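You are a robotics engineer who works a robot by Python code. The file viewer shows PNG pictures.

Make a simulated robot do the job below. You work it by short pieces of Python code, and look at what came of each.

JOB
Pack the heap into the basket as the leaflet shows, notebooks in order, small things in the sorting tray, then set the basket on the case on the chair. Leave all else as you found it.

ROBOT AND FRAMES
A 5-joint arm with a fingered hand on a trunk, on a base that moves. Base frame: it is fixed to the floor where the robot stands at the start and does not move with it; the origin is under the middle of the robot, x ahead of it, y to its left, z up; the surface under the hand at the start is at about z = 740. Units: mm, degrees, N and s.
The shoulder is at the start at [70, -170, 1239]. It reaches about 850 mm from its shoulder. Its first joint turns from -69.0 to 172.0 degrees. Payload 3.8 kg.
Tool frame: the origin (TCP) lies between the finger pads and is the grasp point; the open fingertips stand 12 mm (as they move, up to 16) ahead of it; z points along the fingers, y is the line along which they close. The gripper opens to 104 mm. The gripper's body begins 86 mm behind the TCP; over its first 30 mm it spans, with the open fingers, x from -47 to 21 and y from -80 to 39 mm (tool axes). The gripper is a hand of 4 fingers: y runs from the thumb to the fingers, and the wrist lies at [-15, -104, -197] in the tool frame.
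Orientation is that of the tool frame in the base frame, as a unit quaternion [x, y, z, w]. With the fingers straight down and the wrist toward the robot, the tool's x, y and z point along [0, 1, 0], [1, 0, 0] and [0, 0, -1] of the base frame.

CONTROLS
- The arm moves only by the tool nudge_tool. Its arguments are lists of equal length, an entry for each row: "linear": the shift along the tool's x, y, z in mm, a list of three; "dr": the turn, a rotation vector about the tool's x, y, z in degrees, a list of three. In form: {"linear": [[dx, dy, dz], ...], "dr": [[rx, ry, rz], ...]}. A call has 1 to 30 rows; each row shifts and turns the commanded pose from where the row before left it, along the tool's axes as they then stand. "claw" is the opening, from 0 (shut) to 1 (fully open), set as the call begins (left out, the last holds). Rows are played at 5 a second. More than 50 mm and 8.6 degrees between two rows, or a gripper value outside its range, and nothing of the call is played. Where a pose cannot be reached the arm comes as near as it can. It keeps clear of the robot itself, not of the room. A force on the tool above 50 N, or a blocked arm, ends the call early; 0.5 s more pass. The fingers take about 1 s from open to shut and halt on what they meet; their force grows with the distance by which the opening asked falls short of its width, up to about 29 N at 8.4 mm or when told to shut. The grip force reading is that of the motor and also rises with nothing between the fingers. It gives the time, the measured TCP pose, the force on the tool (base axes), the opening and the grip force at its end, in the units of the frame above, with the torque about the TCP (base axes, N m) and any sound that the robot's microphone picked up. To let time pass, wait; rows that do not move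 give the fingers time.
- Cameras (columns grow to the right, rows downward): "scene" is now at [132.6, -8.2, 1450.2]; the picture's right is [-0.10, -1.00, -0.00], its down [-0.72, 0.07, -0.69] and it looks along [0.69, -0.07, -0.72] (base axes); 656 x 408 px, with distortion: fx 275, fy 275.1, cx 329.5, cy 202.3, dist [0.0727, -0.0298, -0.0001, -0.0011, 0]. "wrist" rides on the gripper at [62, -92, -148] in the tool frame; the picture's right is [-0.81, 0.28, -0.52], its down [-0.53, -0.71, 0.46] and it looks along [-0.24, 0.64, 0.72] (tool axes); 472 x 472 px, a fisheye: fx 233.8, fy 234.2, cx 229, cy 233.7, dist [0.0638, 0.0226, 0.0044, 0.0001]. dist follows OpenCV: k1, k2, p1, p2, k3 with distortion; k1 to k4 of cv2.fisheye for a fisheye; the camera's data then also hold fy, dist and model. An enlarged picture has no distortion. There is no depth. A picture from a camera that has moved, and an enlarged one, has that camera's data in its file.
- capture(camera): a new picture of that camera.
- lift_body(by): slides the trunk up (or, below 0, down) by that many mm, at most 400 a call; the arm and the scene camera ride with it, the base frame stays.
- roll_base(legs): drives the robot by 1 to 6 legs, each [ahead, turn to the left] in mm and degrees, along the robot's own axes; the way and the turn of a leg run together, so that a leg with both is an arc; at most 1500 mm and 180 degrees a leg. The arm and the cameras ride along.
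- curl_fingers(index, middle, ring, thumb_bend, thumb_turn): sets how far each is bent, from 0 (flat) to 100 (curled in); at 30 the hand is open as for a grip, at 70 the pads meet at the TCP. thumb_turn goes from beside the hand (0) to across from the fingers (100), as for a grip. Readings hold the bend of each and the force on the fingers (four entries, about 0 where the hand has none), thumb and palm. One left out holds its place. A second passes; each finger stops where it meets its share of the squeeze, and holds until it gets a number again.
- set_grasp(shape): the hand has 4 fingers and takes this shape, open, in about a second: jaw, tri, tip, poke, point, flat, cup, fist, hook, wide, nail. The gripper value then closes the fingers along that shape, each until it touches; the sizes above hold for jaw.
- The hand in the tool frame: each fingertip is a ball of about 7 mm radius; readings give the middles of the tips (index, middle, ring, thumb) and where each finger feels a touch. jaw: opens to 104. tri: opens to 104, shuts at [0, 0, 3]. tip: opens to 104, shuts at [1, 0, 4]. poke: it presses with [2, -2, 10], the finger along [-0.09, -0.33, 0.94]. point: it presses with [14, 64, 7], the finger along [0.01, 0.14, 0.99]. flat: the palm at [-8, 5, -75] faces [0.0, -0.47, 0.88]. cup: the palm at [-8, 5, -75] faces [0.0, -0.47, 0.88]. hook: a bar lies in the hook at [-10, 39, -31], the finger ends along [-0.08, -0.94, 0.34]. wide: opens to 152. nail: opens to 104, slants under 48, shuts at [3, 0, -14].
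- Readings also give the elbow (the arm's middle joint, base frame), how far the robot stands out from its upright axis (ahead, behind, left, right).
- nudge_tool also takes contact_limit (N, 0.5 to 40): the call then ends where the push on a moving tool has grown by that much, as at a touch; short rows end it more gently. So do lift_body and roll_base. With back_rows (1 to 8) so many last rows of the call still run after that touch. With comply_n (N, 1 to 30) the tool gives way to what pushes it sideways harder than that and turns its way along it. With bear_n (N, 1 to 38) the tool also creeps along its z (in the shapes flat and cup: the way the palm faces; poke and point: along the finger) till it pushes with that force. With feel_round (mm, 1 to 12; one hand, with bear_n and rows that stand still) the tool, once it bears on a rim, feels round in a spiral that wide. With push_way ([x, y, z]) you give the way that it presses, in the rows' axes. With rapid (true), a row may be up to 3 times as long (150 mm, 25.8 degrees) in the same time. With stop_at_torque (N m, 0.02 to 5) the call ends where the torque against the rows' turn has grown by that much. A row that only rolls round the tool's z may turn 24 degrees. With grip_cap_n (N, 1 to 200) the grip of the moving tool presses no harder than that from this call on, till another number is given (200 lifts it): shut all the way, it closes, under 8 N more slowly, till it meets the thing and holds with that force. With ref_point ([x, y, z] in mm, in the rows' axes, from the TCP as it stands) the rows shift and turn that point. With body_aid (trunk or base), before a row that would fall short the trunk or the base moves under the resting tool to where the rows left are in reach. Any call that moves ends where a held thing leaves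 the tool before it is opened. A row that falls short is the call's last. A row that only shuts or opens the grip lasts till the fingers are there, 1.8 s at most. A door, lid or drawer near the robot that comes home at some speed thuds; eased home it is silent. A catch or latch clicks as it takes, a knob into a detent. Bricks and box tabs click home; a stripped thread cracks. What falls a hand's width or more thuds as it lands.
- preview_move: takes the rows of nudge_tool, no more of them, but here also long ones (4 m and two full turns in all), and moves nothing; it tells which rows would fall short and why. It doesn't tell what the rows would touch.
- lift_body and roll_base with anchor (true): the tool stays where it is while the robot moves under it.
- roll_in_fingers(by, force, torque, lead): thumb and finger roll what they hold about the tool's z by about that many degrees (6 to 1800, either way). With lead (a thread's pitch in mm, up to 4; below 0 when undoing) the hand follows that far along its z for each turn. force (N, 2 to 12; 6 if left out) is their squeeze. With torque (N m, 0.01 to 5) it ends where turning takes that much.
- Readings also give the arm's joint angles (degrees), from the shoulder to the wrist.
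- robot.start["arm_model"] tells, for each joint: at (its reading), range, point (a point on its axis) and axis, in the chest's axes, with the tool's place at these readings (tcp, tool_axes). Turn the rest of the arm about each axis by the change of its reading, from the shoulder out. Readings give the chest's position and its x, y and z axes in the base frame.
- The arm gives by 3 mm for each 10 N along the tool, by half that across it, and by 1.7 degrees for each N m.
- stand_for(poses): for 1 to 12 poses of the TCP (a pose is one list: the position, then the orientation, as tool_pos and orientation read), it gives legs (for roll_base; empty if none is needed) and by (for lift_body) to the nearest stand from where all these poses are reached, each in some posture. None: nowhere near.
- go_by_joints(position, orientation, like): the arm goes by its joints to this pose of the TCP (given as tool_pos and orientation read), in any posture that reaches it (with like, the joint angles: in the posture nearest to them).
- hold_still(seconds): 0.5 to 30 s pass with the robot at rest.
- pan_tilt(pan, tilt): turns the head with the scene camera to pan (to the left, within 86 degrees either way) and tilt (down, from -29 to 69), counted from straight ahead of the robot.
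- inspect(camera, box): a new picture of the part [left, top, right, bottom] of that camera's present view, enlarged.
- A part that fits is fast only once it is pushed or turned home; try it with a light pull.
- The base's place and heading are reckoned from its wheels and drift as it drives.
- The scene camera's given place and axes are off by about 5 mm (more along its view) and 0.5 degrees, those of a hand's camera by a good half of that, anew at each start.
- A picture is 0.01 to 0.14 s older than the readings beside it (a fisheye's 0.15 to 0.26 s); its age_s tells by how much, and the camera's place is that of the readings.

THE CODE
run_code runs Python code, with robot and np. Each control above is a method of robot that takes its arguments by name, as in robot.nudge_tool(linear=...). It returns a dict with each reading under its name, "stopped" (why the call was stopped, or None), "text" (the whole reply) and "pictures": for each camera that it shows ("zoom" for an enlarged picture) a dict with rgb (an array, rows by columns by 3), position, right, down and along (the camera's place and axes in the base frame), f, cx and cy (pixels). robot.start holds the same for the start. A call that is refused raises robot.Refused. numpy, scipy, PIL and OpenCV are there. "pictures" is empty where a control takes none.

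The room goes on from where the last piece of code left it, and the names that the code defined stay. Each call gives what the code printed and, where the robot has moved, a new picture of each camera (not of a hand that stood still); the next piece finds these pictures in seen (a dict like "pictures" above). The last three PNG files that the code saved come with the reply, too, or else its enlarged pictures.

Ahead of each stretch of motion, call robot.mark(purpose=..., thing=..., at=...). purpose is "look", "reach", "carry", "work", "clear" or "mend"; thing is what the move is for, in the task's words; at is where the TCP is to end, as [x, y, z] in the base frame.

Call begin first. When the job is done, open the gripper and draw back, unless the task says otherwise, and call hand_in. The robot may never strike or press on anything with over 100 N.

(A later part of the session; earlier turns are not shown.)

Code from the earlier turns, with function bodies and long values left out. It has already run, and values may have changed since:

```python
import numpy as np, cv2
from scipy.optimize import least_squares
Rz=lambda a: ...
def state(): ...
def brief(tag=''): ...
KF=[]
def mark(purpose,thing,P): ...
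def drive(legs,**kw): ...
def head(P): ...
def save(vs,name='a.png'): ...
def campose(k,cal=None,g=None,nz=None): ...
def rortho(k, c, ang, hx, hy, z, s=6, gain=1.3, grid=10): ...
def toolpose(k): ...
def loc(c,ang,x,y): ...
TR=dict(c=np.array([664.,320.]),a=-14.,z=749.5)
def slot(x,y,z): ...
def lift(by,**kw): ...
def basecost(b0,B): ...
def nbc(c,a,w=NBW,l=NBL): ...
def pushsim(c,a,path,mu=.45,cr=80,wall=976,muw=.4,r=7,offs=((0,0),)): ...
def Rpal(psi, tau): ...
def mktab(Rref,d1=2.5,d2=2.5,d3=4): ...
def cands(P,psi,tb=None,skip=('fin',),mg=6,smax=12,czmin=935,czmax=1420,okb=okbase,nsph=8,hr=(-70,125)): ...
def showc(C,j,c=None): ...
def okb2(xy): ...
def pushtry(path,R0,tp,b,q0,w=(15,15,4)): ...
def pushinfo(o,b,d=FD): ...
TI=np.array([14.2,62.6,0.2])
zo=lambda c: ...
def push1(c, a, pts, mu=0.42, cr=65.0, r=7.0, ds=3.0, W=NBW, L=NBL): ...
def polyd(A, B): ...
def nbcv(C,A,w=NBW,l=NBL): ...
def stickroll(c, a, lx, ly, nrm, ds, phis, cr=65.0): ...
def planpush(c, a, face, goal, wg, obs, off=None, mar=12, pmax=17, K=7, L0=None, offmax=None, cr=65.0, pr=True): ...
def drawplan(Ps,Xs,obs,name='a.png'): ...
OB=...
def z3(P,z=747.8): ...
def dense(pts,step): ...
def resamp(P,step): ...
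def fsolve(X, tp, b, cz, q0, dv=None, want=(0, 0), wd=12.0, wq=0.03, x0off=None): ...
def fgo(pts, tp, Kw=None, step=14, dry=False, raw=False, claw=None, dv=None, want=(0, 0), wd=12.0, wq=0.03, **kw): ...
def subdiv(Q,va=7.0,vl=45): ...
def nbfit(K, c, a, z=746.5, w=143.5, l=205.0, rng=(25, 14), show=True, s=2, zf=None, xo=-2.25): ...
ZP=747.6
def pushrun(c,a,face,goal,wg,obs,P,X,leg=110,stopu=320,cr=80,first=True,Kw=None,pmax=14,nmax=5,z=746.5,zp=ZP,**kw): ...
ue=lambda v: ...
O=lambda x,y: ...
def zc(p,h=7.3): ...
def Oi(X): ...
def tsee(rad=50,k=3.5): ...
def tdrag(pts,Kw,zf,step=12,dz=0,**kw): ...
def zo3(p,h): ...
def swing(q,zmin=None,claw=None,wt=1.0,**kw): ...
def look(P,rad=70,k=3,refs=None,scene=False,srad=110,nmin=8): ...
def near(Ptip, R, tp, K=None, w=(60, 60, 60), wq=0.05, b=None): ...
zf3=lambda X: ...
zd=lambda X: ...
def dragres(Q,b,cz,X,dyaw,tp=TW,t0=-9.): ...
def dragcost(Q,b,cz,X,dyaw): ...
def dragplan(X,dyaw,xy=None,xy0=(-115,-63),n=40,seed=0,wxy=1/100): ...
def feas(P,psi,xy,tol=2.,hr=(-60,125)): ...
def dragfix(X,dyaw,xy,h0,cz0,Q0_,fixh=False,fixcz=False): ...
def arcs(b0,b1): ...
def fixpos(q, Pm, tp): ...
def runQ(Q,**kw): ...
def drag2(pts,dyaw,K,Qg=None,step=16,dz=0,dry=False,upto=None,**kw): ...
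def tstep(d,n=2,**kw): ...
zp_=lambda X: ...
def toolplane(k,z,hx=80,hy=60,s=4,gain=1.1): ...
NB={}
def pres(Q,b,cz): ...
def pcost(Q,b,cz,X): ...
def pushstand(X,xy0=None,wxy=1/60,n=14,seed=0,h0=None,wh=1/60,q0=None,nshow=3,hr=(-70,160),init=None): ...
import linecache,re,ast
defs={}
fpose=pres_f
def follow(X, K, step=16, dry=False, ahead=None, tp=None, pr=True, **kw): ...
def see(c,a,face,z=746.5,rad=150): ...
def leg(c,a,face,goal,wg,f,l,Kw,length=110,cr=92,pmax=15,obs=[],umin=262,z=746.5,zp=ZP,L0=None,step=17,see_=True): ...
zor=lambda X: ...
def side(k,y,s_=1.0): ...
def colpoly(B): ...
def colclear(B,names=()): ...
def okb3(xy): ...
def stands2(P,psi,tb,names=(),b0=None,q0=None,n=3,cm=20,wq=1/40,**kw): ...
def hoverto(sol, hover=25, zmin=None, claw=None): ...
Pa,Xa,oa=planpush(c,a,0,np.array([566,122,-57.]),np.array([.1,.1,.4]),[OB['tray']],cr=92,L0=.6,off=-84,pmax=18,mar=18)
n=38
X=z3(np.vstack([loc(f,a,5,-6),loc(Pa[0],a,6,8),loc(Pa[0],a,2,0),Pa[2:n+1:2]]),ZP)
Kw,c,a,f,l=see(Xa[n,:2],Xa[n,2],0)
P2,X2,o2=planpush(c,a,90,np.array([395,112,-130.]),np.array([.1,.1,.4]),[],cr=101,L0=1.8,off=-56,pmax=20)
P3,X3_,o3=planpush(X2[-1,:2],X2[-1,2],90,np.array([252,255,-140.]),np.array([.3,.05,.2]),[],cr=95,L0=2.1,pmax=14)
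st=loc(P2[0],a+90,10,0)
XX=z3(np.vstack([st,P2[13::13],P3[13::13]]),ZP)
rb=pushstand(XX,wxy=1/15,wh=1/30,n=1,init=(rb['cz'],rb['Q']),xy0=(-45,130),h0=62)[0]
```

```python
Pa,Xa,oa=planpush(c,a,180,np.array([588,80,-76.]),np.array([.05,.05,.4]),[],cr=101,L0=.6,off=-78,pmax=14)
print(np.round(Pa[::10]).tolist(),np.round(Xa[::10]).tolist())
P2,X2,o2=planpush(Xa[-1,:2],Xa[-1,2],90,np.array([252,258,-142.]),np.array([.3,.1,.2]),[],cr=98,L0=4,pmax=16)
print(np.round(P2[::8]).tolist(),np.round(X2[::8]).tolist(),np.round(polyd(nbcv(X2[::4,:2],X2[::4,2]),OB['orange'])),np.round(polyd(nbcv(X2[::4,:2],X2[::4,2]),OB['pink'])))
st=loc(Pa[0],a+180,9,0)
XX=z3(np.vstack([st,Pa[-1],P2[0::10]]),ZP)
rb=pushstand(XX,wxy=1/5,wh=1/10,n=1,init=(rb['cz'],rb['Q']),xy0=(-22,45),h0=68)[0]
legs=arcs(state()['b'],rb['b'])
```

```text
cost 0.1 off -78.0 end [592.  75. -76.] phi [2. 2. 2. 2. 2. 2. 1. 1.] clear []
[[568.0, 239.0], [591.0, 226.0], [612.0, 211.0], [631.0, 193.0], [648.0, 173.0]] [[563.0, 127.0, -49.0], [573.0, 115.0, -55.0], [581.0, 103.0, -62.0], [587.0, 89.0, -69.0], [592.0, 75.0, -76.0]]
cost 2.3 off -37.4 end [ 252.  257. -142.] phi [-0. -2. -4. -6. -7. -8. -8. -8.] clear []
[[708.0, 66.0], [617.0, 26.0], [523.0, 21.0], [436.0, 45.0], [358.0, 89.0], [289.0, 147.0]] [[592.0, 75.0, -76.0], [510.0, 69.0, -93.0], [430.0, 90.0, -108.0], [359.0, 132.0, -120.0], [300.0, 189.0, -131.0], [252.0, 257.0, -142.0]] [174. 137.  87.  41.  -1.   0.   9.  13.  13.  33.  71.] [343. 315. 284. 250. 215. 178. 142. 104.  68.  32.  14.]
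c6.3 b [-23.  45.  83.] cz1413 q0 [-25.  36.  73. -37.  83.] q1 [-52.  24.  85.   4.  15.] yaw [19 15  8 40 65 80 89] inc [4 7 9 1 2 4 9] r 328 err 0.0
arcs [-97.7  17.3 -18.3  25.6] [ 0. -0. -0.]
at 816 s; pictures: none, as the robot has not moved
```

```python
XX=z3(np.vstack([st,Pa[-1],[712,48],[610,-5],[515,20],[420,85],[325,172]]),ZP)
rb=pushstand(XX,wxy=1/5,wh=1/6,n=1,init=(rb['cz'],rb['Q']),xy0=(-28,45),h0=72)[0]
legs=arcs(state()['b'],rb['b'])
mark('reach','crimson notebook',np.r_[st,ZP])
s=state();f0=s['p']+s['R']@TI
follow([np.r_[loc(f0,a,5,0),752],np.r_[loc(f0,a,8,0),765]],Kw,step=25)
lift(rb['cz']+45-state()['cz']);drive(legs);brief()
head([520,100,745]);Kw,Ks=look([480,150,745],rad=200,k=1.6,scene=True,srad=260)
rb=pushstand(XX,wxy=3,wh=30,init=(rb['cz'],rb['Q']))[0]
hoverto(rb,40,zmin=790);brief()
Kw=look([560,170,746],rad=150,k=1.6);pt,Rt=toolpose(Kw);f=pt+Rt@TI;print(f)
c,a=nbfit(Kw,c,a);print(Rz(-a-180)[:2,:2]@(f[:2]-c))
```

```text
c4.7 b [-28.  45.  77.] cz1395 q0 [-17.  33.  77. -51.  82.] q1 [-48.  27.  92.  -7.  31.] yaw [ 8  6  3 28 51 67 72] inc [ 3  8 11  2  2  1  8] r 353 err 0.0
arcs [-97.9  13.6 -20.8  23.3] [ 0. -0. -0.]
follow rows 3 yaw [-36 -36] inc [7 9] err 0.0 low 18 q1 [ -30.   45.  138. -104.  101.]
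  at [555.5   0.5 764.1] None F [-0.5, 0.4, 0.2] ff 0.0 
 stop: None p [ 396.5  234.6 1029.8] yaw 2.0 z [0.9 2.5] b [-27.6  45.9  77.9] cz 1438.2 q [ -30.3   45.   137.5 -103.9  101.5] F [1.2, 0.4, 0.7] w 0.1 gf 0.1 
look [692, 92, 513, 137, 412, 94] G [0.82, -1.23, -0.32] nz [-0.3 -0.  -0.1] tool [ 397.9  231.6 1029.8] 1.3
c4.3 b [-29.  47.  77.] cz1397 q0 [-18.  33.  77. -50.  82.] q1 [-49.  27.  91.  -7.  31.] yaw [ 8  6  3 28 51 66 72] inc [ 3  8 11  2  2  1  7] r 353 err 0.0
rows 8 z 795..1030 tilt max 5 clear (54, 'desk', 12)
 stop: None p [501.9 223.  794.1] yaw 8.3 z [-5.5  0.3] b [-29.1  46.7  77.3] cz 1438.9 q [-18.1  32.9  76.9 -49.7  82.3] F [0.9, -0.5, -0.3] w 0.1 gf 0.0 
look [177, 95, 110] G [0.77, -1.5, -0.29] nz [-0.3 -0.2 -0.3] tool [501.9 223.4 794. ] 8.4
[561.5 246.6 788.1]
nbfit [561.8 127.7] -48.8 score 0.43
[ 89.7 -78. ]
at 827 s; pictures: scene, wrist, a.png
```

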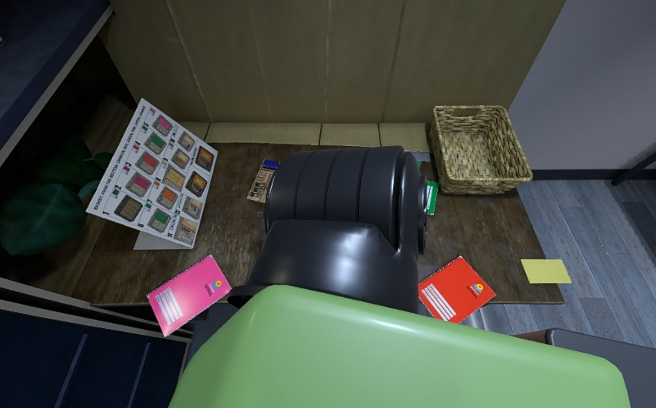

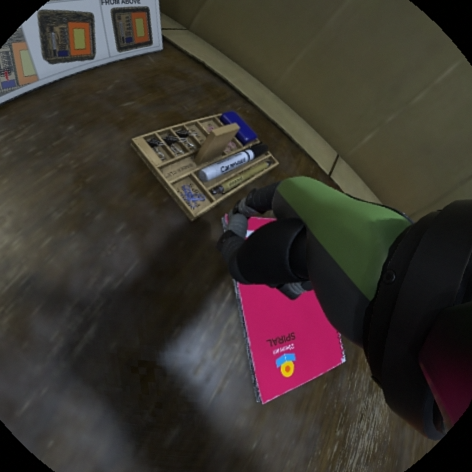

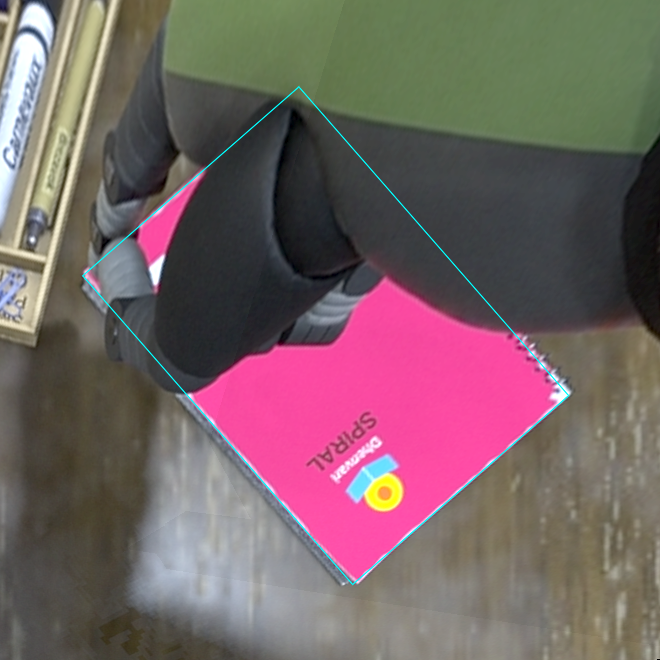

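```python
s=state();lift(ZP+.3-((s['p']+s['R']@TI)[2]+f[2])/2,contact_limit=3)
Kw=look([560,170,746],rad=130,k=1.6)
mark('work','crimson notebook',[590,160,750])
Pa,Xa,oa=planpush(c,a,180,np.array([590,78,-77.]),np.array([.05,.05,.4]),[],cr=101,L0=.6,off=-78,pmax=14)
follow(z3(Pa[::2],ZP),Kw,step=17)
Kw,c,a,f,l=see(Xa[-1,:2],Xa[-1,2],180);print(Xa[-1])
P2,X2,o2=planpush(c,a,90,np.array([440,108,-130.]),np.array([.1,.15,.4]),[],cr=101,L0=1.6,off=-52,pmax=16)
print(np.round(P2[::8]).tolist(),np.round(X2[::8]).tolist(),np.round(polyd(nbcv(X2[::4,:2],X2[::4,2]),OB['orange'])))
```

```text
look [125, 52, 83] G [0.81, -1.08, -0.3] nz [0.3 0.7 0.2] tool [502.6 222.9 755. ] 8.3
cost 0.1 off -78.0 end [591.  74. -77.] phi [2. 2. 2. 2. 2. 2. 2. 1.] clear []
follow rows 9 yaw [  8  -1  -8 -12] inc [3 4 5 7] err 0.0 low 21 q1 [-12.  36.  60. -51.  96.]
  at [649.6 170.3 747.6] None F [0.3, -0.1, -0.3] ff 0.3 
look [98, 22, 74] G [0.89, -0.96, -0.29] nz [0.1 0.5 0.7] tool [584.7 169.8 748.8] -12.1
nbfit [597.2  69.6] -73.5 score 0.36
   finger [648.8 170.6 747.2] local [ 82.2 -78.1]
[591.4  73.7 -76.8]
cost 0.9 off -52.0 end [ 435.  106. -130.] phi [10. 10.  9.  7.  3. -1. -5. -7.] clear []
[[717.0, 51.0], [675.0, 11.0], [625.0, -16.0], [574.0, -26.0], [527.0, -20.0], [486.0, -4.0]] [[597.0, 70.0, -74.0], [563.0, 58.0, -87.0], [528.0, 55.0, -101.0], [493.0, 64.0, -113.0], [462.0, 82.0, -122.0], [435.0, 106.0, -130.0]] [175. 165. 144. 119.  96.  75.  57.  41.  27.  30.  38.]
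at 832 s; pictures: scene, wrist, a.png
```

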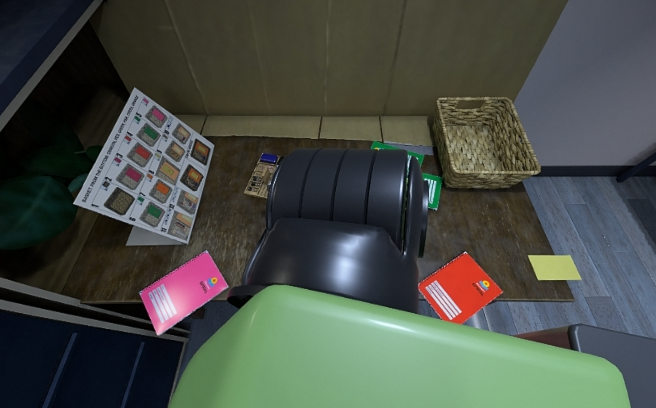

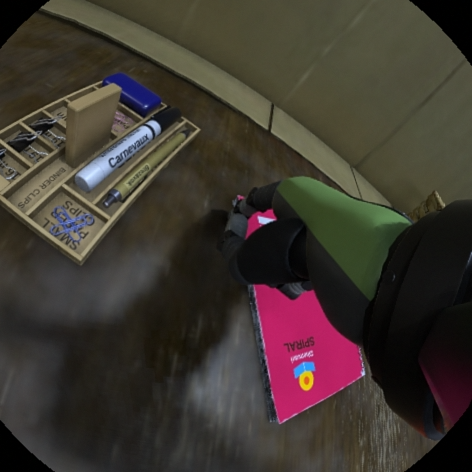

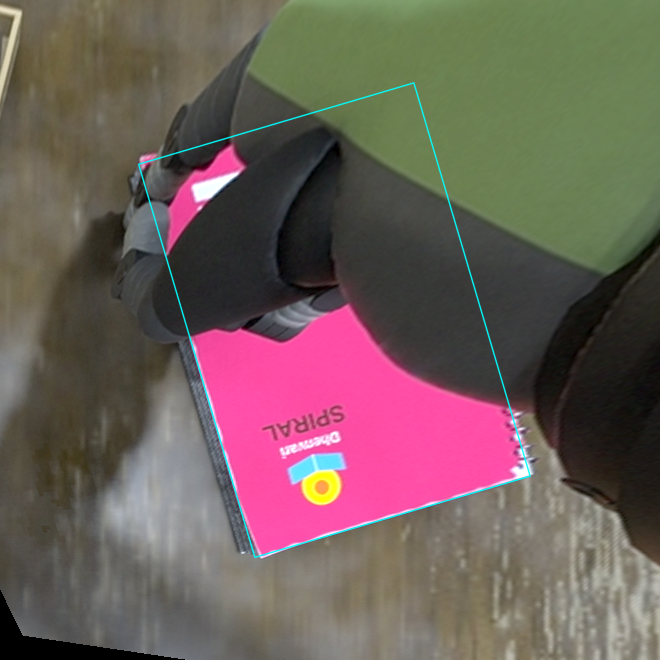

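```python
X=z3([loc(c,a,-88,84),loc(c,a,-90,108),loc(c,a,-72,120),loc(c,a,0,120),loc(c,a,44,119),loc(c,a,52,113)],ZP+1)
n=22
follow(np.vstack([X]),Kw,step=28,ahead=z3(P2[10::10],ZP))
Kw=look(np.r_[c,746.5],rad=150,k=1.6);c,a=nbfit(Kw,c,a,show=False)
P2,X2,o2=planpush(c,a,90,np.array([440,108,-130.]),np.array([.1,.15,.4]),[],cr=101,L0=1.6,off=-52,pmax=16)
follow(z3(P2[:n+1:2],ZP),Kw,step=18,ahead=z3(P2[30::10],ZP))
Kw,c,a,f,l=see(X2[n,:2],X2[n,2],90);print(X2[n])
```

```text
follow rows 8 yaw [-12 -15 -21 -27 -32 -39] inc [ 7  8  9 10 11 12] err 0.0 low 18 q1 [  6.  39.  22. -43. 106.]
  at [720.9  51.3 748.3] None F [-0.6, -0.6, 0.2] ff 0.0 
look [79, 26, 27] G [1.13, -1.43, -0.29] nz [ 0.8 -1.5 -0.4] tool [664.   79.5 742.7] -38.3
nbfit [599.2  70.3] -73.5 score 0.69
cost 0.8 off -52.0 end [ 436.  106. -130.] phi [ 9.  9.  8.  6.  3. -1. -4. -6.] clear []
follow rows 11 yaw [-39 -54 -64 -74 -81] inc [12 13 15 18 21] err 0.0 low 12 q1 [ 12.  33.  14. -69. 138.]
  at [587.1 -23.  747.4] None F [0.3, -0.8, 0.4] ff 0.6 
look [23, 2, 0] G [1.03, -1.58, -0.27] nz [-0.9 -0.1  0.5] tool [562.9  34.5 734.2] -80.7
nbfit [494.4  54.9] -103.4 score 0.50
   finger [586.7 -23.3 748.4] local [107.9 -54.7]
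[ 502.8   61.6 -109.3]
at 837 s; pictures: scene, wrist, a.png
```

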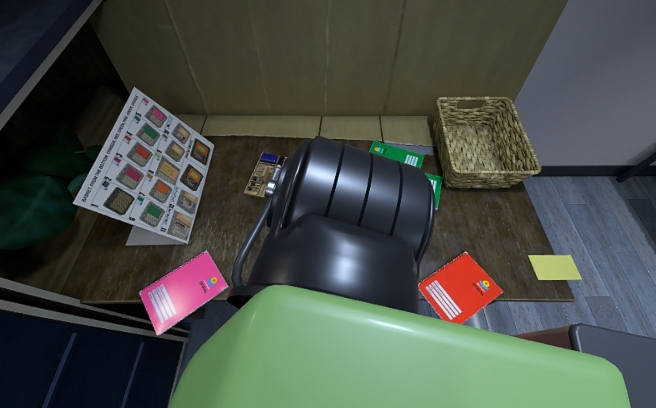

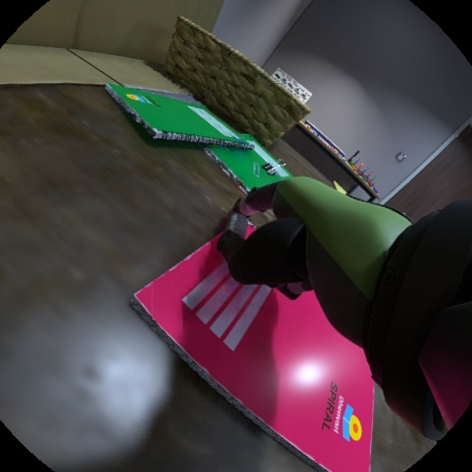

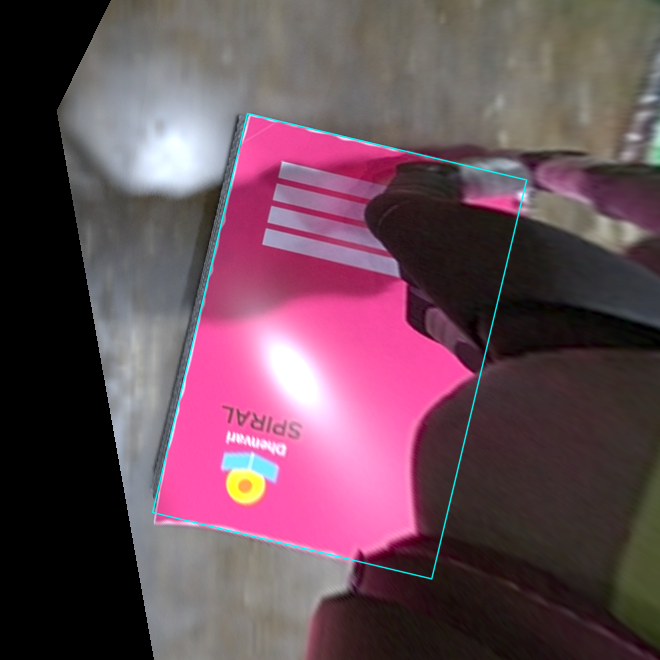

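```python
def fingerq(X,q0):
    s=state();q=least_squares(lambda q:np.r_[pcost(q[None],s['b'],s['cz'],np.array(X,float)[None]),(q-q0)/200],np.array(q0,float)).x
    W,inc,yaw,low,_,_=fpose(q[None],s['b'],s['cz']);print('fingerq',np.round(q),np.round(W[0],1),'inc',np.round(inc[0]),'yaw',np.round(yaw));return q
Pa,Xa,oa=planpush(c,a,0,np.array([508,88,-121.]),np.array([.05,.1,.4]),[],cr=108,L0=.4,off=-82,pmax=14)
print(np.round(Pa[::10]).tolist(),np.round(Xa[::10]).tolist())
st=loc(Pa[0],a,10,0);qn=fingerq(np.r_[st,772],[-50,42,70,10,60])
s=state();f0=s['p']+s['R']@TI
follow([np.r_[loc(f0,a+90,5,0),752],np.r_[loc(f0,a+90,7,0),775]],Kw,step=25)
swing(qn,zmin=775);s=state();print(s['p']+s['R']@TI)
Kw=look(np.r_[c,746.5],rad=160,k=1.6);c,a=nbfit(Kw,c,a);pt,Rt=toolpose(Kw);f=pt+Rt@TI;print(f,Rz(-a)[:2,:2]@(f[:2]-c))
```

```text
cost 0.2 off -82.0 end [ 508.   93. -120.] phi [2. 2. 2. 2. 2. 2. 2. 2.] clear []
[[396.0, -5.0], [394.0, 12.0], [394.0, 30.0], [394.0, 47.0], [397.0, 65.0]] [[494.0, 55.0, -103.0], [497.0, 65.0, -108.0], [500.0, 75.0, -112.0], [504.0, 84.0, -116.0], [508.0, 93.0, -120.0]]
fingerq [-56.  36.  55.  43.  31.] [393.6 -14.7 772. ] inc [ 0. 13.] yaw [84.]
follow rows 4 yaw [-81 -80] inc [21 25] err 0.1 low 11 q1 [ 14.  35.  13. -75. 133.]
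  at [593.7 -23.9 774.3] None F [0.1, -0.7, 0.2] ff 0.0 
rows 27 z 758..813 tilt max 18 clear (9, 'desk', 11)
[391.7 -15.9 771.4]
look [326, 180, 198] G [0.77, -1.6, -0.29] nz [-1.1 -1.  -0.1] tool [399.1 -80.1 766.3] 83.8
nbfit [492.6  59.2] -103.5 score 0.26
[391.8 -16.5 771.4] [ 97.1 -80.4]
at 845 s; pictures: scene, wrist, a.png
```

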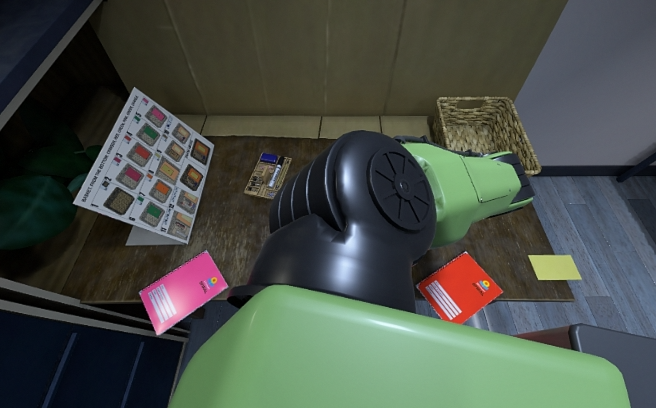

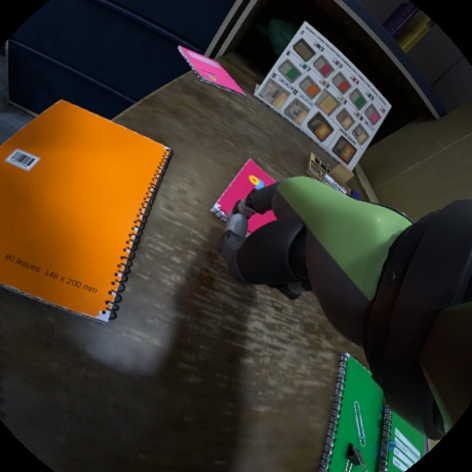

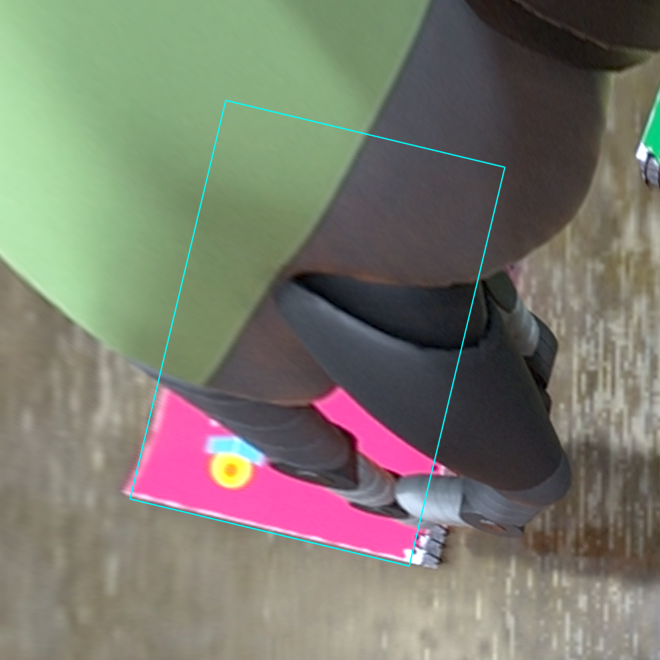

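```python
follow(np.vstack([np.r_[st,757],np.r_[loc(Pa[0],a,7,0),ZP],z3(Pa[::4],ZP)]),Kw,step=16)
Kw,c,a,f,l=see(Xa[-1,:2],Xa[-1,2],0);print(Xa[-1])
GC=np.array([250,255,-140.])
P3,X3_,o3=planpush(c,a,90,GC,np.array([.3,.08,.2]),[],cr=102,L0=3.,pmax=12)
print(np.round(P3[::8]).tolist(),np.round(X3_[::8]).tolist(),np.round(polyd(nbcv(X3_[::4,:2],X3_[::4,2]),OB['orange'])),np.round(polyd(nbcv(X3_[::4,:2],X3_[::4,2]),OB['pink'])))
```

```text
follow rows 10 yaw [84 79 78 77] inc [13  7  7  5] err 0.0 low 17 q1 [-55.  37.  75.  13.  37.]
  at [398.8  66.5 747.3] None F [-0.6, -0.3, -0.2] ff 0.3 
look [397, 276, 284] G [0.53, -1.53, -0.3] nz [-1.4 -0.1  0. ] tool [396.9   2.7 751. ] 76.7
nbfit [493.2  64.9] -110.8 score 0.05
   finger [397.5  66.8 747.6] local [ 32.3 -90.1]
[ 508.3   93.1 -120.3]
cost 1.2 off -20.3 end [ 250.  254. -140.] phi [-1. -1. -1. -2. -2. -2. -2. -2.] clear []
[[588.0, 7.0], [525.0, 23.0], [464.0, 47.0], [407.0, 78.0], [354.0, 115.0], [304.0, 157.0]] [[493.0, 65.0, -111.0], [437.0, 91.0, -117.0], [384.0, 124.0, -123.0], [335.0, 163.0, -129.0], [290.0, 206.0, -135.0], [250.0, 254.0, -140.0]] [58. 30.  7. 12. 16. 17. 17. 16. 16. 41. 67.] [273. 247. 220. 192. 165. 137. 109.  80.  52.  28.  22.]
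at 848 s; pictures: scene, wrist, a.png
```

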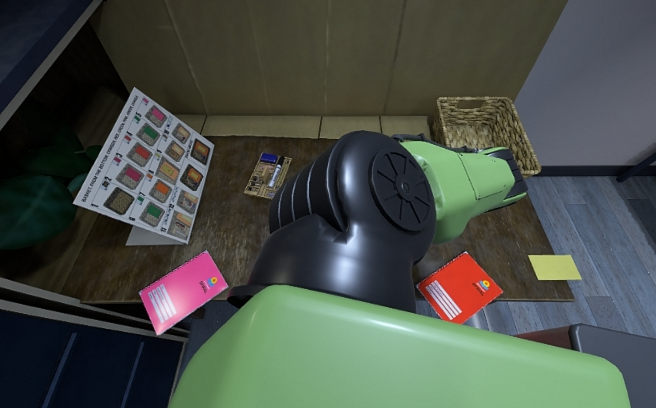

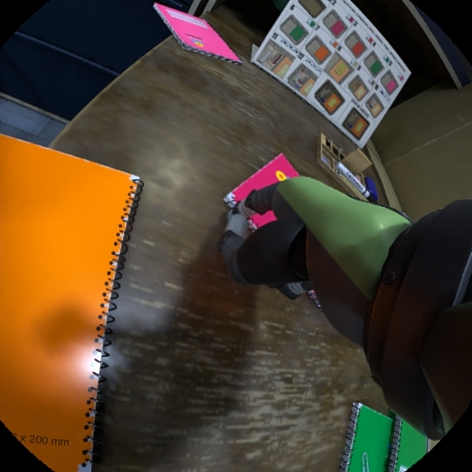

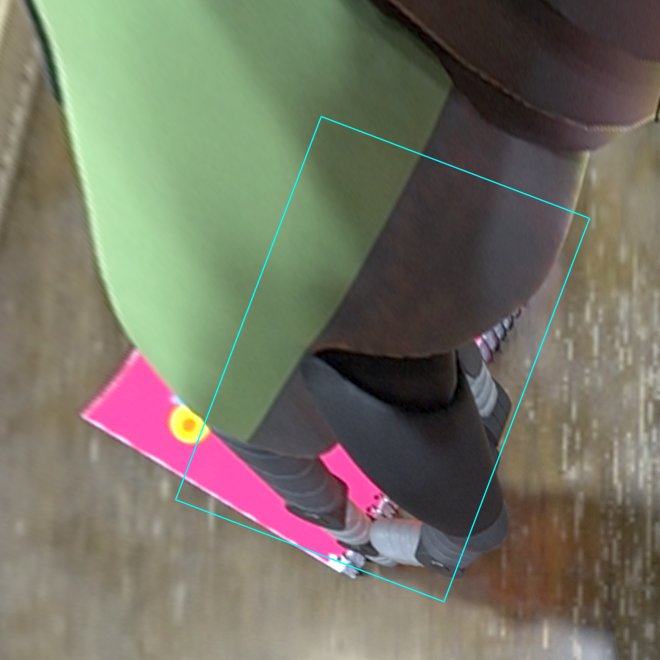

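```python
c,a=np.array([515.3,100.3]),-121.6
P3,X3_,o3=planpush(c,a,90,GC,np.array([.3,.08,.2]),[],cr=105,L0=3.,pmax=12)
st=loc(P3[0],a+90,10,0);qn=fingerq(np.r_[st,765],[-30,42,50,-5,85])
s=state();f0=s['p']+s['R']@TI
follow([np.r_[loc(f0,a,5,0),752],np.r_[loc(f0,a,7,5),770]],Kw,step=25)
swing(qn,zmin=768)
Kw=look(np.r_[c,746.5],rad=160,k=1.6);c,a=nbfit(Kw,c,a);pt,Rt=toolpose(Kw);f=pt+Rt@TI;print(f,Rz(-a-90)[:2,:2]@(f[:2]-c))
P3,X3_,o3=planpush(c,a,90,GC,np.array([.3,.08,.2]),[],cr=105,L0=3.,pmax=12)
print(np.round(P3[::8]).tolist(),np.round(X3_[::8]).tolist(),np.round(polyd(nbcv(X3_[::4,:2],X3_[::4,2]),OB['orange'])),np.round(polyd(nbcv(X3_[::4,:2],X3_[::4,2]),OB['pink'])))
```

```text
cost 1.9 off 1.8 end [ 250.  259. -138.] phi [1. 3. 5. 6. 8. 9. 9. 9.] clear []
fingerq [-47.  49.  65.  -8.  91.] [618.   39.2 765. ] inc [2. 1.] yaw [25.]
follow rows 4 yaw [77 83] inc [ 5 10] err 0.0 low 19 q1 [-56.  40.  71.  25.  35.]
  at [399.2  56.1 771.4] None F [-0.2, 0.3, 0.3] ff 0.1 
rows 12 z 769..811 tilt max 7 clear (31, 'desk', 11)
look [191, 61, 100] G [0.57, -1.81, -0.25] nz [-0.7  0.6  1.7] tool [567.9   1.  771.4] 25.5
nbfit [512.1  95.7] -121.3 score 0.76
[618.   40.6 764.7] [119.2   8. ]
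cost 1.7 off 0.2 end [ 250.  258. -138.] phi [1. 2. 4. 6. 7. 8. 8. 8.] clear []
[[606.0, 39.0], [551.0, 68.0], [494.0, 94.0], [437.0, 119.0], [379.0, 146.0], [323.0, 177.0]] [[512.0, 96.0, -121.0], [459.0, 126.0, -122.0], [405.0, 156.0, -125.0], [351.0, 187.0, -129.0], [299.0, 221.0, -133.0], [250.0, 258.0, -138.0]] [78. 57. 57. 57. 55. 52. 47. 40. 32. 50. 72.] [264. 236. 208. 180. 153. 126.  99.  72.  45.  22.  22.]
at 852 s; pictures: scene, wrist, a.png
```

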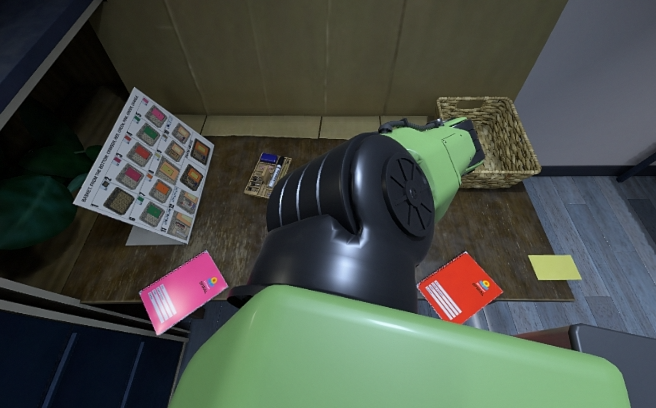

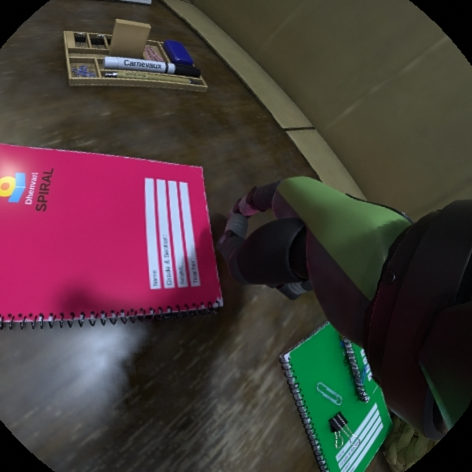

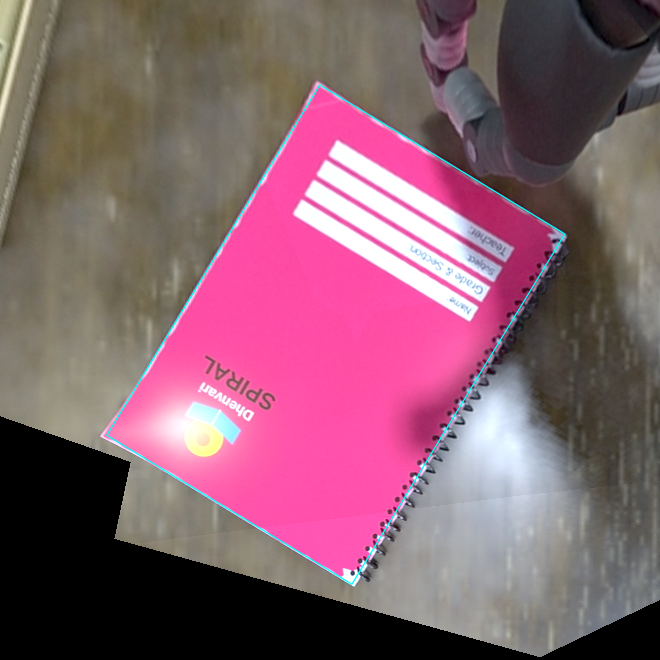

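```python
GC=np.array([250,250,-139.])
n=17
follow(np.vstack([np.r_[loc(P3[0],a+90,8,0),752],np.r_[loc(P3[0],a+90,5,0),ZP],z3(P3[:n+1:2],ZP)]),Kw,step=19,ahead=z3(P3[26::7],ZP))
Kw,c,a,f,l=see(X3_[n,:2],X3_[n,2],90);print(X3_[n])
Kw,c,a,f,l=leg(c,a,90,GC,[.3,.08,.2],f,l,Kw,length=125,L0=1.8,cr=105,umin=295,step=19)
```

```text
follow rows 10 yaw [25 27 35 43 51] inc [2 1 0 0 1] err 0.0 low 23 q1 [-50.  43.  78.  -8.  64.]
  at [494.4  92.3 749.8] None F [1.0, -0.4, 0.1] ff 0.4 
look [538, 402, 401] G [0.45, -1.75, -0.26] nz [-0.9  0.1  0.2] tool [466.6  35.5 759.1] 50.7
nbfit [403.7 150.7] -123.5 score 0.67
   finger [494.9  92.3 749.5] local [108.3   1.6]
[ 397.8  160.  -125.4]
cost 1.0 off 1.6 end [ 250.  246. -137.] phi [10. 10. 10. 10.  9.  9.  8.  7.] clear []
follow rows 8 yaw [51 56 60 63] inc [1 0 0 0] err 0.0 low 24 q1 [-51.  33.  92. -15.  46.]
  at [375.  137.8 745.7] None F [0.2, 0.2, -0.3] ff 0.6 
look [278, 288, 256] G [0.52, -1.61, -0.27] nz [ 0.9  0.5 -0.3] tool [359.2  75.8 755.3] 62.5
nbfit [294.5 209.9] -132.8 score 0.61
   finger [375.2 137.4 746.4] local [108.5   1.6]
   pred [ 296.4  210.  -133.4]
at 857 s; pictures: scene, wrist, a.png
```

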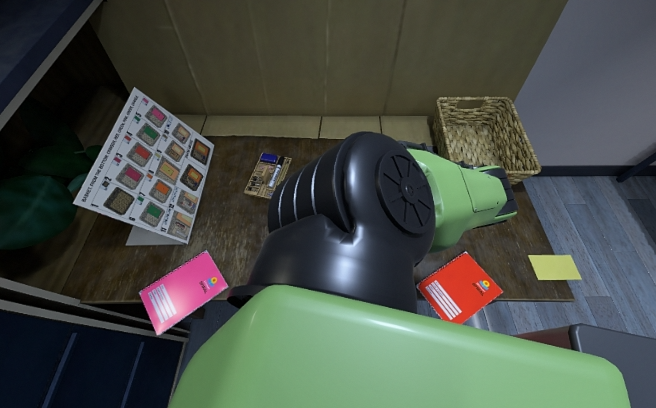

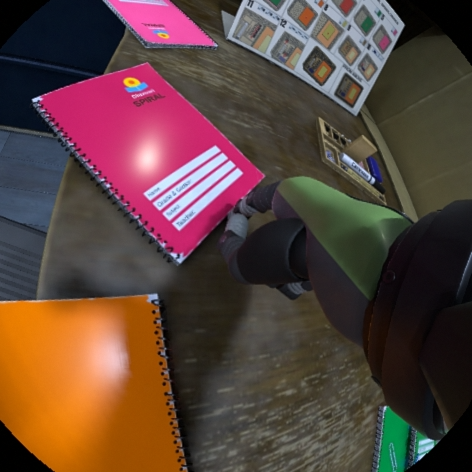

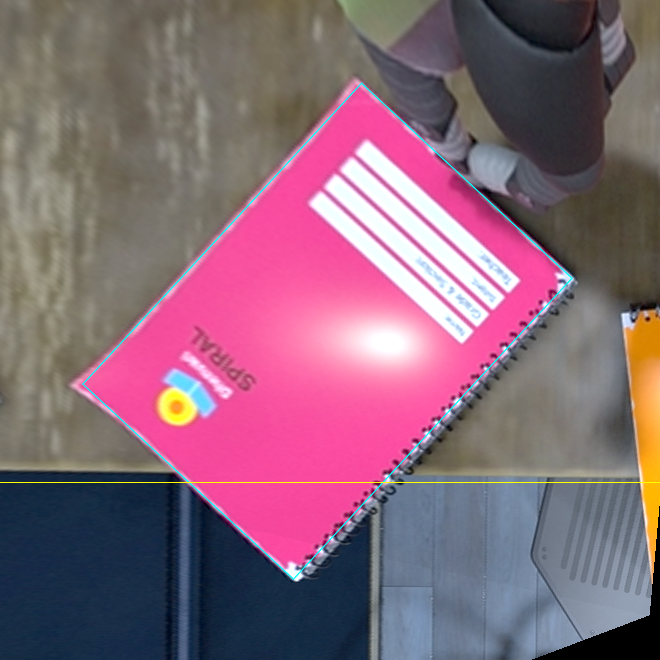

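```python
Kw,c,a,f,l=leg(c,a,90,np.array([251,245,-139.]),[.4,.03,.2],f,l,Kw,length=125,L0=.56,cr=90,umin=252,step=13,zp=ZP+.5)
NB['crim']=(c,a);OB['crim']=nbc(c,a);STG=['red','orange','pink','crim']
```

```text
cost 0.3 off 1.6 end [ 251.  244. -137.] phi [6. 6. 7. 7. 7. 7. 6. 6.] clear []
follow rows 6 yaw [63 67 73] inc [0 2 5] err 0.0 low 22 q1 [-49.  27.  93. -10.  30.]
  at [327.3 166.5 747.6] None F [0.8, -1.2, -0.6] ff 0.2 
look [170, 187, 162] G [0.54, -1.49, -0.28] nz [0.5 0.4 0.4] tool [321.8 101.9 751.7] 72.9
nbfit [247.5 245.1] -135.3 score 0.54
   finger [326.6 165.8 748.1] local [112.    0.5]
   pred [ 251.   244.4 -136.6]
at 859 s; pictures: scene, wrist, a.png
```

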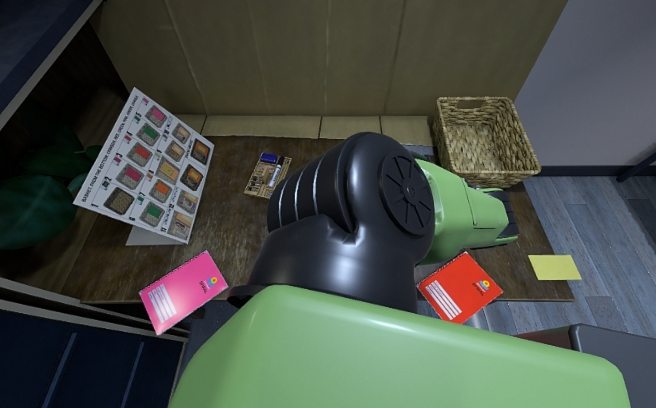

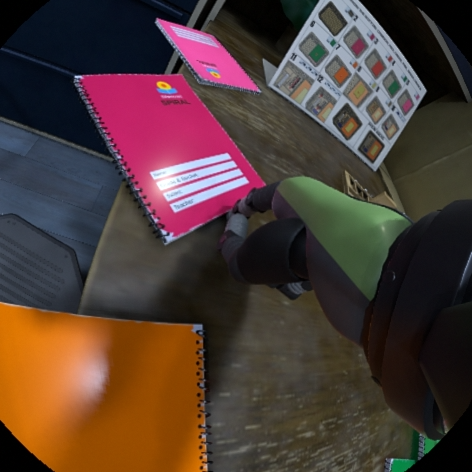

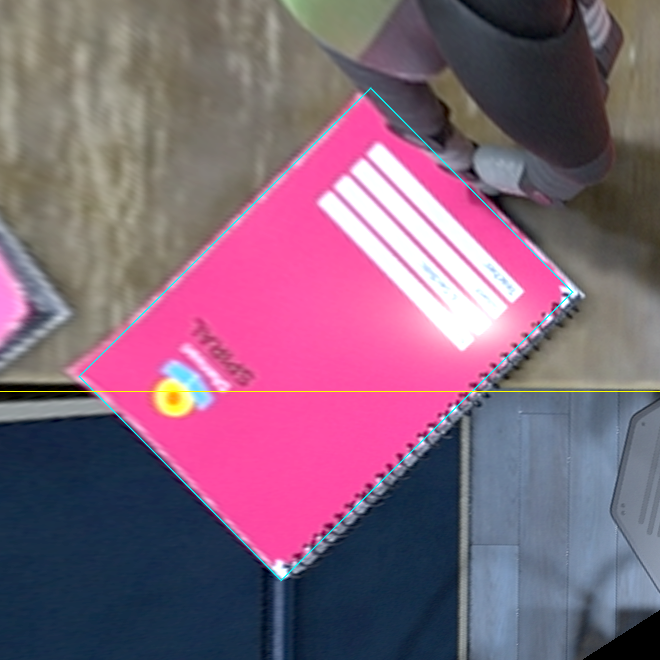

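```python
s=state();f0=s['p']+s['R']@TI
mark('clear','crimson notebook',s['p']+[0,0,40])
follow([np.r_[loc(f0,a+90,5,0),752],np.r_[loc(f0,a+90,9,0),780]],Kw,step=25)
KL=list(KF.values()) if isinstance(KF,dict) else list(KF);best=[]
for k in KL[-45:]:
    if k['tag']!='w': continue
    im=rortho(k,(610,-195),-20,60,70,748,s=.5,grid=0);g=((im[...,1]>im[...,0]*1.3)&(im[...,1]>90)).mean()
    if g>.4: best.append((g,k));print(k['i'],np.round(campose(k)[0]),round(g,2))
best.sort(key=lambda x:-x[0])
save([rortho(k,(610,-195),-20,70,80,748,s=4.5,grid=20) for g,k in best[:2]])
```

```text
follow rows 4 yaw [73 74] inc [5 3] err 0.0 low 22 q1 [-54.  34. 101. -17.  36.]
  at [334.7 161.1 780.4] None F [-0.3, -0.3, 0.0] ff 0.0 
156 [ 271. -242.  927.] 0.67
157 [ 249. -273.  935.] 0.41
158 [484. -20. 926.] 0.4
176 [ 301.  286. 1180.] 0.63
182 [602. 167. 860.] 0.77
at 860 s; pictures: scene, wrist, a.png
```

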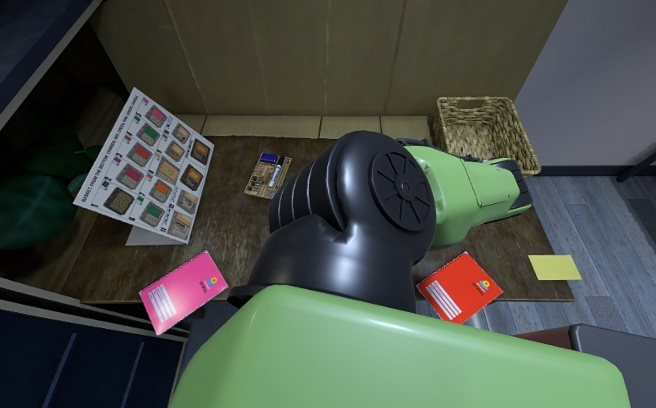

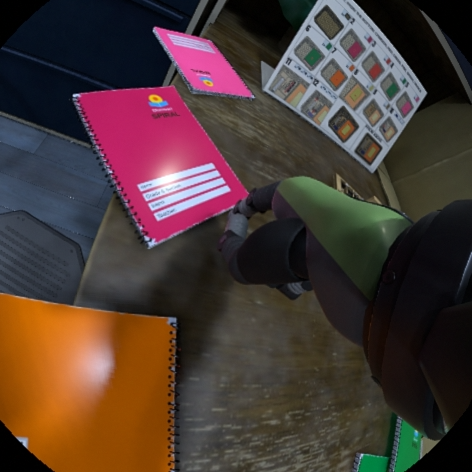

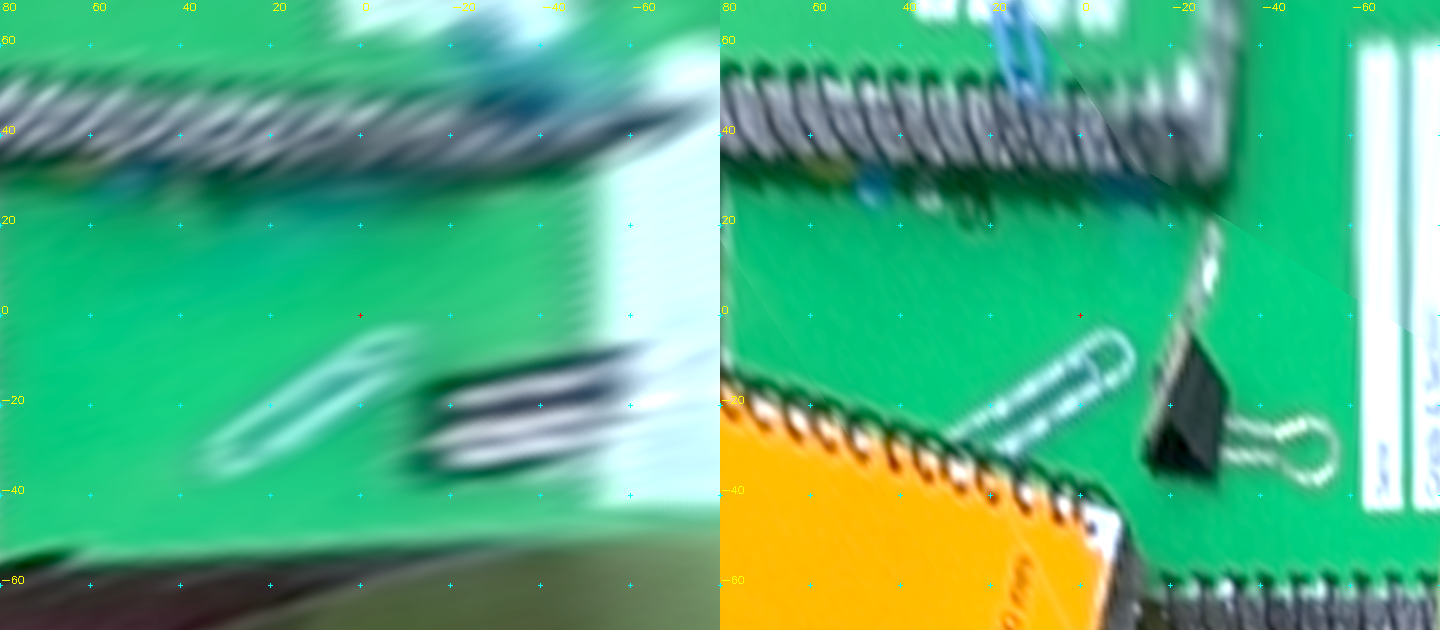

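```python
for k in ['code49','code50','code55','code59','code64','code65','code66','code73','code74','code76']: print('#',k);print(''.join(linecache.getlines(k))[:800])
print(defs['trayview'][-1][1])
kk={k['i']:k for k in KL}
ks=[k for k in KL if k['tag']=='w' and np.hypot(*(campose(k)[0][:2]-[640,428]))<30][-2:]
save([rortho(k,slot(-25,27,0)[:2],TR['a'],65,35,746,s=6,grid=10) for k in ks]+[rortho(kk[1],(580,-222),-28,65,40,750,s=6,grid=10)])
```

```text
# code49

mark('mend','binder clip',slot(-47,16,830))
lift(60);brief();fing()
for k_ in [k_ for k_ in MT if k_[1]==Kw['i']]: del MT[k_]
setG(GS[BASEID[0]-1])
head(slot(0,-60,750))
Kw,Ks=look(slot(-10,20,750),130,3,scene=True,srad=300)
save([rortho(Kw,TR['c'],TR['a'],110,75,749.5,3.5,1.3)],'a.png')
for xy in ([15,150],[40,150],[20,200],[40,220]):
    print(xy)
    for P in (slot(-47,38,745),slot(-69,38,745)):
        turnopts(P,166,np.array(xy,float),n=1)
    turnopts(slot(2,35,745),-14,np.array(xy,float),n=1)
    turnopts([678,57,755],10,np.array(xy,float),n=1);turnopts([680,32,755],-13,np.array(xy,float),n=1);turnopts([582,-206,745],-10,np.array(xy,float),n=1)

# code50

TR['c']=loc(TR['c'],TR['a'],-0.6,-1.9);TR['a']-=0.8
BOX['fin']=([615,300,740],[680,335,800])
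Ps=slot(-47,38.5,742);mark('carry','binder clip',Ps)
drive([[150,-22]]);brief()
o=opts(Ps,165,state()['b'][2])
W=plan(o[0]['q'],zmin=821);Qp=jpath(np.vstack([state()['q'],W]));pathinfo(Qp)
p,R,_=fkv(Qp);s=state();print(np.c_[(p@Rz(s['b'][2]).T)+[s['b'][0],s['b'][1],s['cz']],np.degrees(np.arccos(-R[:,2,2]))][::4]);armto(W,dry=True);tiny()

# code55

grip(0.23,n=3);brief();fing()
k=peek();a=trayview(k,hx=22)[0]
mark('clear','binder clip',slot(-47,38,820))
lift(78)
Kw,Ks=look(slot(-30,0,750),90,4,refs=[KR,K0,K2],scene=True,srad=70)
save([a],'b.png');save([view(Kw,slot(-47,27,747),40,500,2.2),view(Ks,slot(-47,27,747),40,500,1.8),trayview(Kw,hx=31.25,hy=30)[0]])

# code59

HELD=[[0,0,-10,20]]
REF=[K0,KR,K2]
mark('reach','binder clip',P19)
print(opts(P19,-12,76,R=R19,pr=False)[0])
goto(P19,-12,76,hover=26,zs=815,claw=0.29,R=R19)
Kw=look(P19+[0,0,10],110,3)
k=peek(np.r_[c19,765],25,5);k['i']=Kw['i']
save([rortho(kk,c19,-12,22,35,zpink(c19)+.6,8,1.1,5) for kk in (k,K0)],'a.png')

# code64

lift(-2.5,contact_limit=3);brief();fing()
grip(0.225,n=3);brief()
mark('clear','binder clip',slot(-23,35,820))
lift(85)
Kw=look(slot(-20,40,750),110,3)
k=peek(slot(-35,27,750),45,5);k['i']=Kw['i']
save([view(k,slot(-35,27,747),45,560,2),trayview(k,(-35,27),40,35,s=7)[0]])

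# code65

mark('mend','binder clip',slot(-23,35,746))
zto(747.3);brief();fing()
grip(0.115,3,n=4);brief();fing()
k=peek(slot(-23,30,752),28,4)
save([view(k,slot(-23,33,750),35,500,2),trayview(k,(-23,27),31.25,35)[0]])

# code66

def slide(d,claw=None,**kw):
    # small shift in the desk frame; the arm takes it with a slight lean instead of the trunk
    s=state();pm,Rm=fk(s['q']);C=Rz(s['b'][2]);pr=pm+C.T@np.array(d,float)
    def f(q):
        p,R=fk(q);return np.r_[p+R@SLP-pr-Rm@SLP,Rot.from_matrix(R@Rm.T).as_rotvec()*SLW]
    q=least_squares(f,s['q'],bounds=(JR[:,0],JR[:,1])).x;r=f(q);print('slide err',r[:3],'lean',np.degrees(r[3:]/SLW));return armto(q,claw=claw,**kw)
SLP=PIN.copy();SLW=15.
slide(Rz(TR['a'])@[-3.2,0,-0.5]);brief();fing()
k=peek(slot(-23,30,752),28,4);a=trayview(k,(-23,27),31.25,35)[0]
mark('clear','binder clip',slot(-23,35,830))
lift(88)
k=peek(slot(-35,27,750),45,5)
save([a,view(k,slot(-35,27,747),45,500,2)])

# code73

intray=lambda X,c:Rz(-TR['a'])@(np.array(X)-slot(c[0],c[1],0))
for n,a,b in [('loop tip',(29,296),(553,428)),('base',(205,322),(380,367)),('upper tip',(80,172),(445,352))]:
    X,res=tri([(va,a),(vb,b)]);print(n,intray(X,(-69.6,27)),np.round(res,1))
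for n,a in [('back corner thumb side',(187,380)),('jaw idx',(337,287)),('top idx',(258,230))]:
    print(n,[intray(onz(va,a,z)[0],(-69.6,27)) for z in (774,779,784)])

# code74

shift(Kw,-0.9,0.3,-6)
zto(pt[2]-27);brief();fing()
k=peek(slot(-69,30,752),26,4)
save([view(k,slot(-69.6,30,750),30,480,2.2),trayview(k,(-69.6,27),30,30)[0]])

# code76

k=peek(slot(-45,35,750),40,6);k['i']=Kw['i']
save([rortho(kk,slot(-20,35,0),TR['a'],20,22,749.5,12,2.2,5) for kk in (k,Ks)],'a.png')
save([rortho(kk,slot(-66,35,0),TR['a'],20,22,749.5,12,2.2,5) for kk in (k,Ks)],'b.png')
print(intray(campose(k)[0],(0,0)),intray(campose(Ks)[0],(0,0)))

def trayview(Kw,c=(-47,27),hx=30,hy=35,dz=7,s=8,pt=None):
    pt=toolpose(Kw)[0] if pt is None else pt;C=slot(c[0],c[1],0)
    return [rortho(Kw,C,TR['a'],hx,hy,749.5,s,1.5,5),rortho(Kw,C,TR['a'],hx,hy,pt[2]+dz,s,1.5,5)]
at 860 s; pictures: a.png
```

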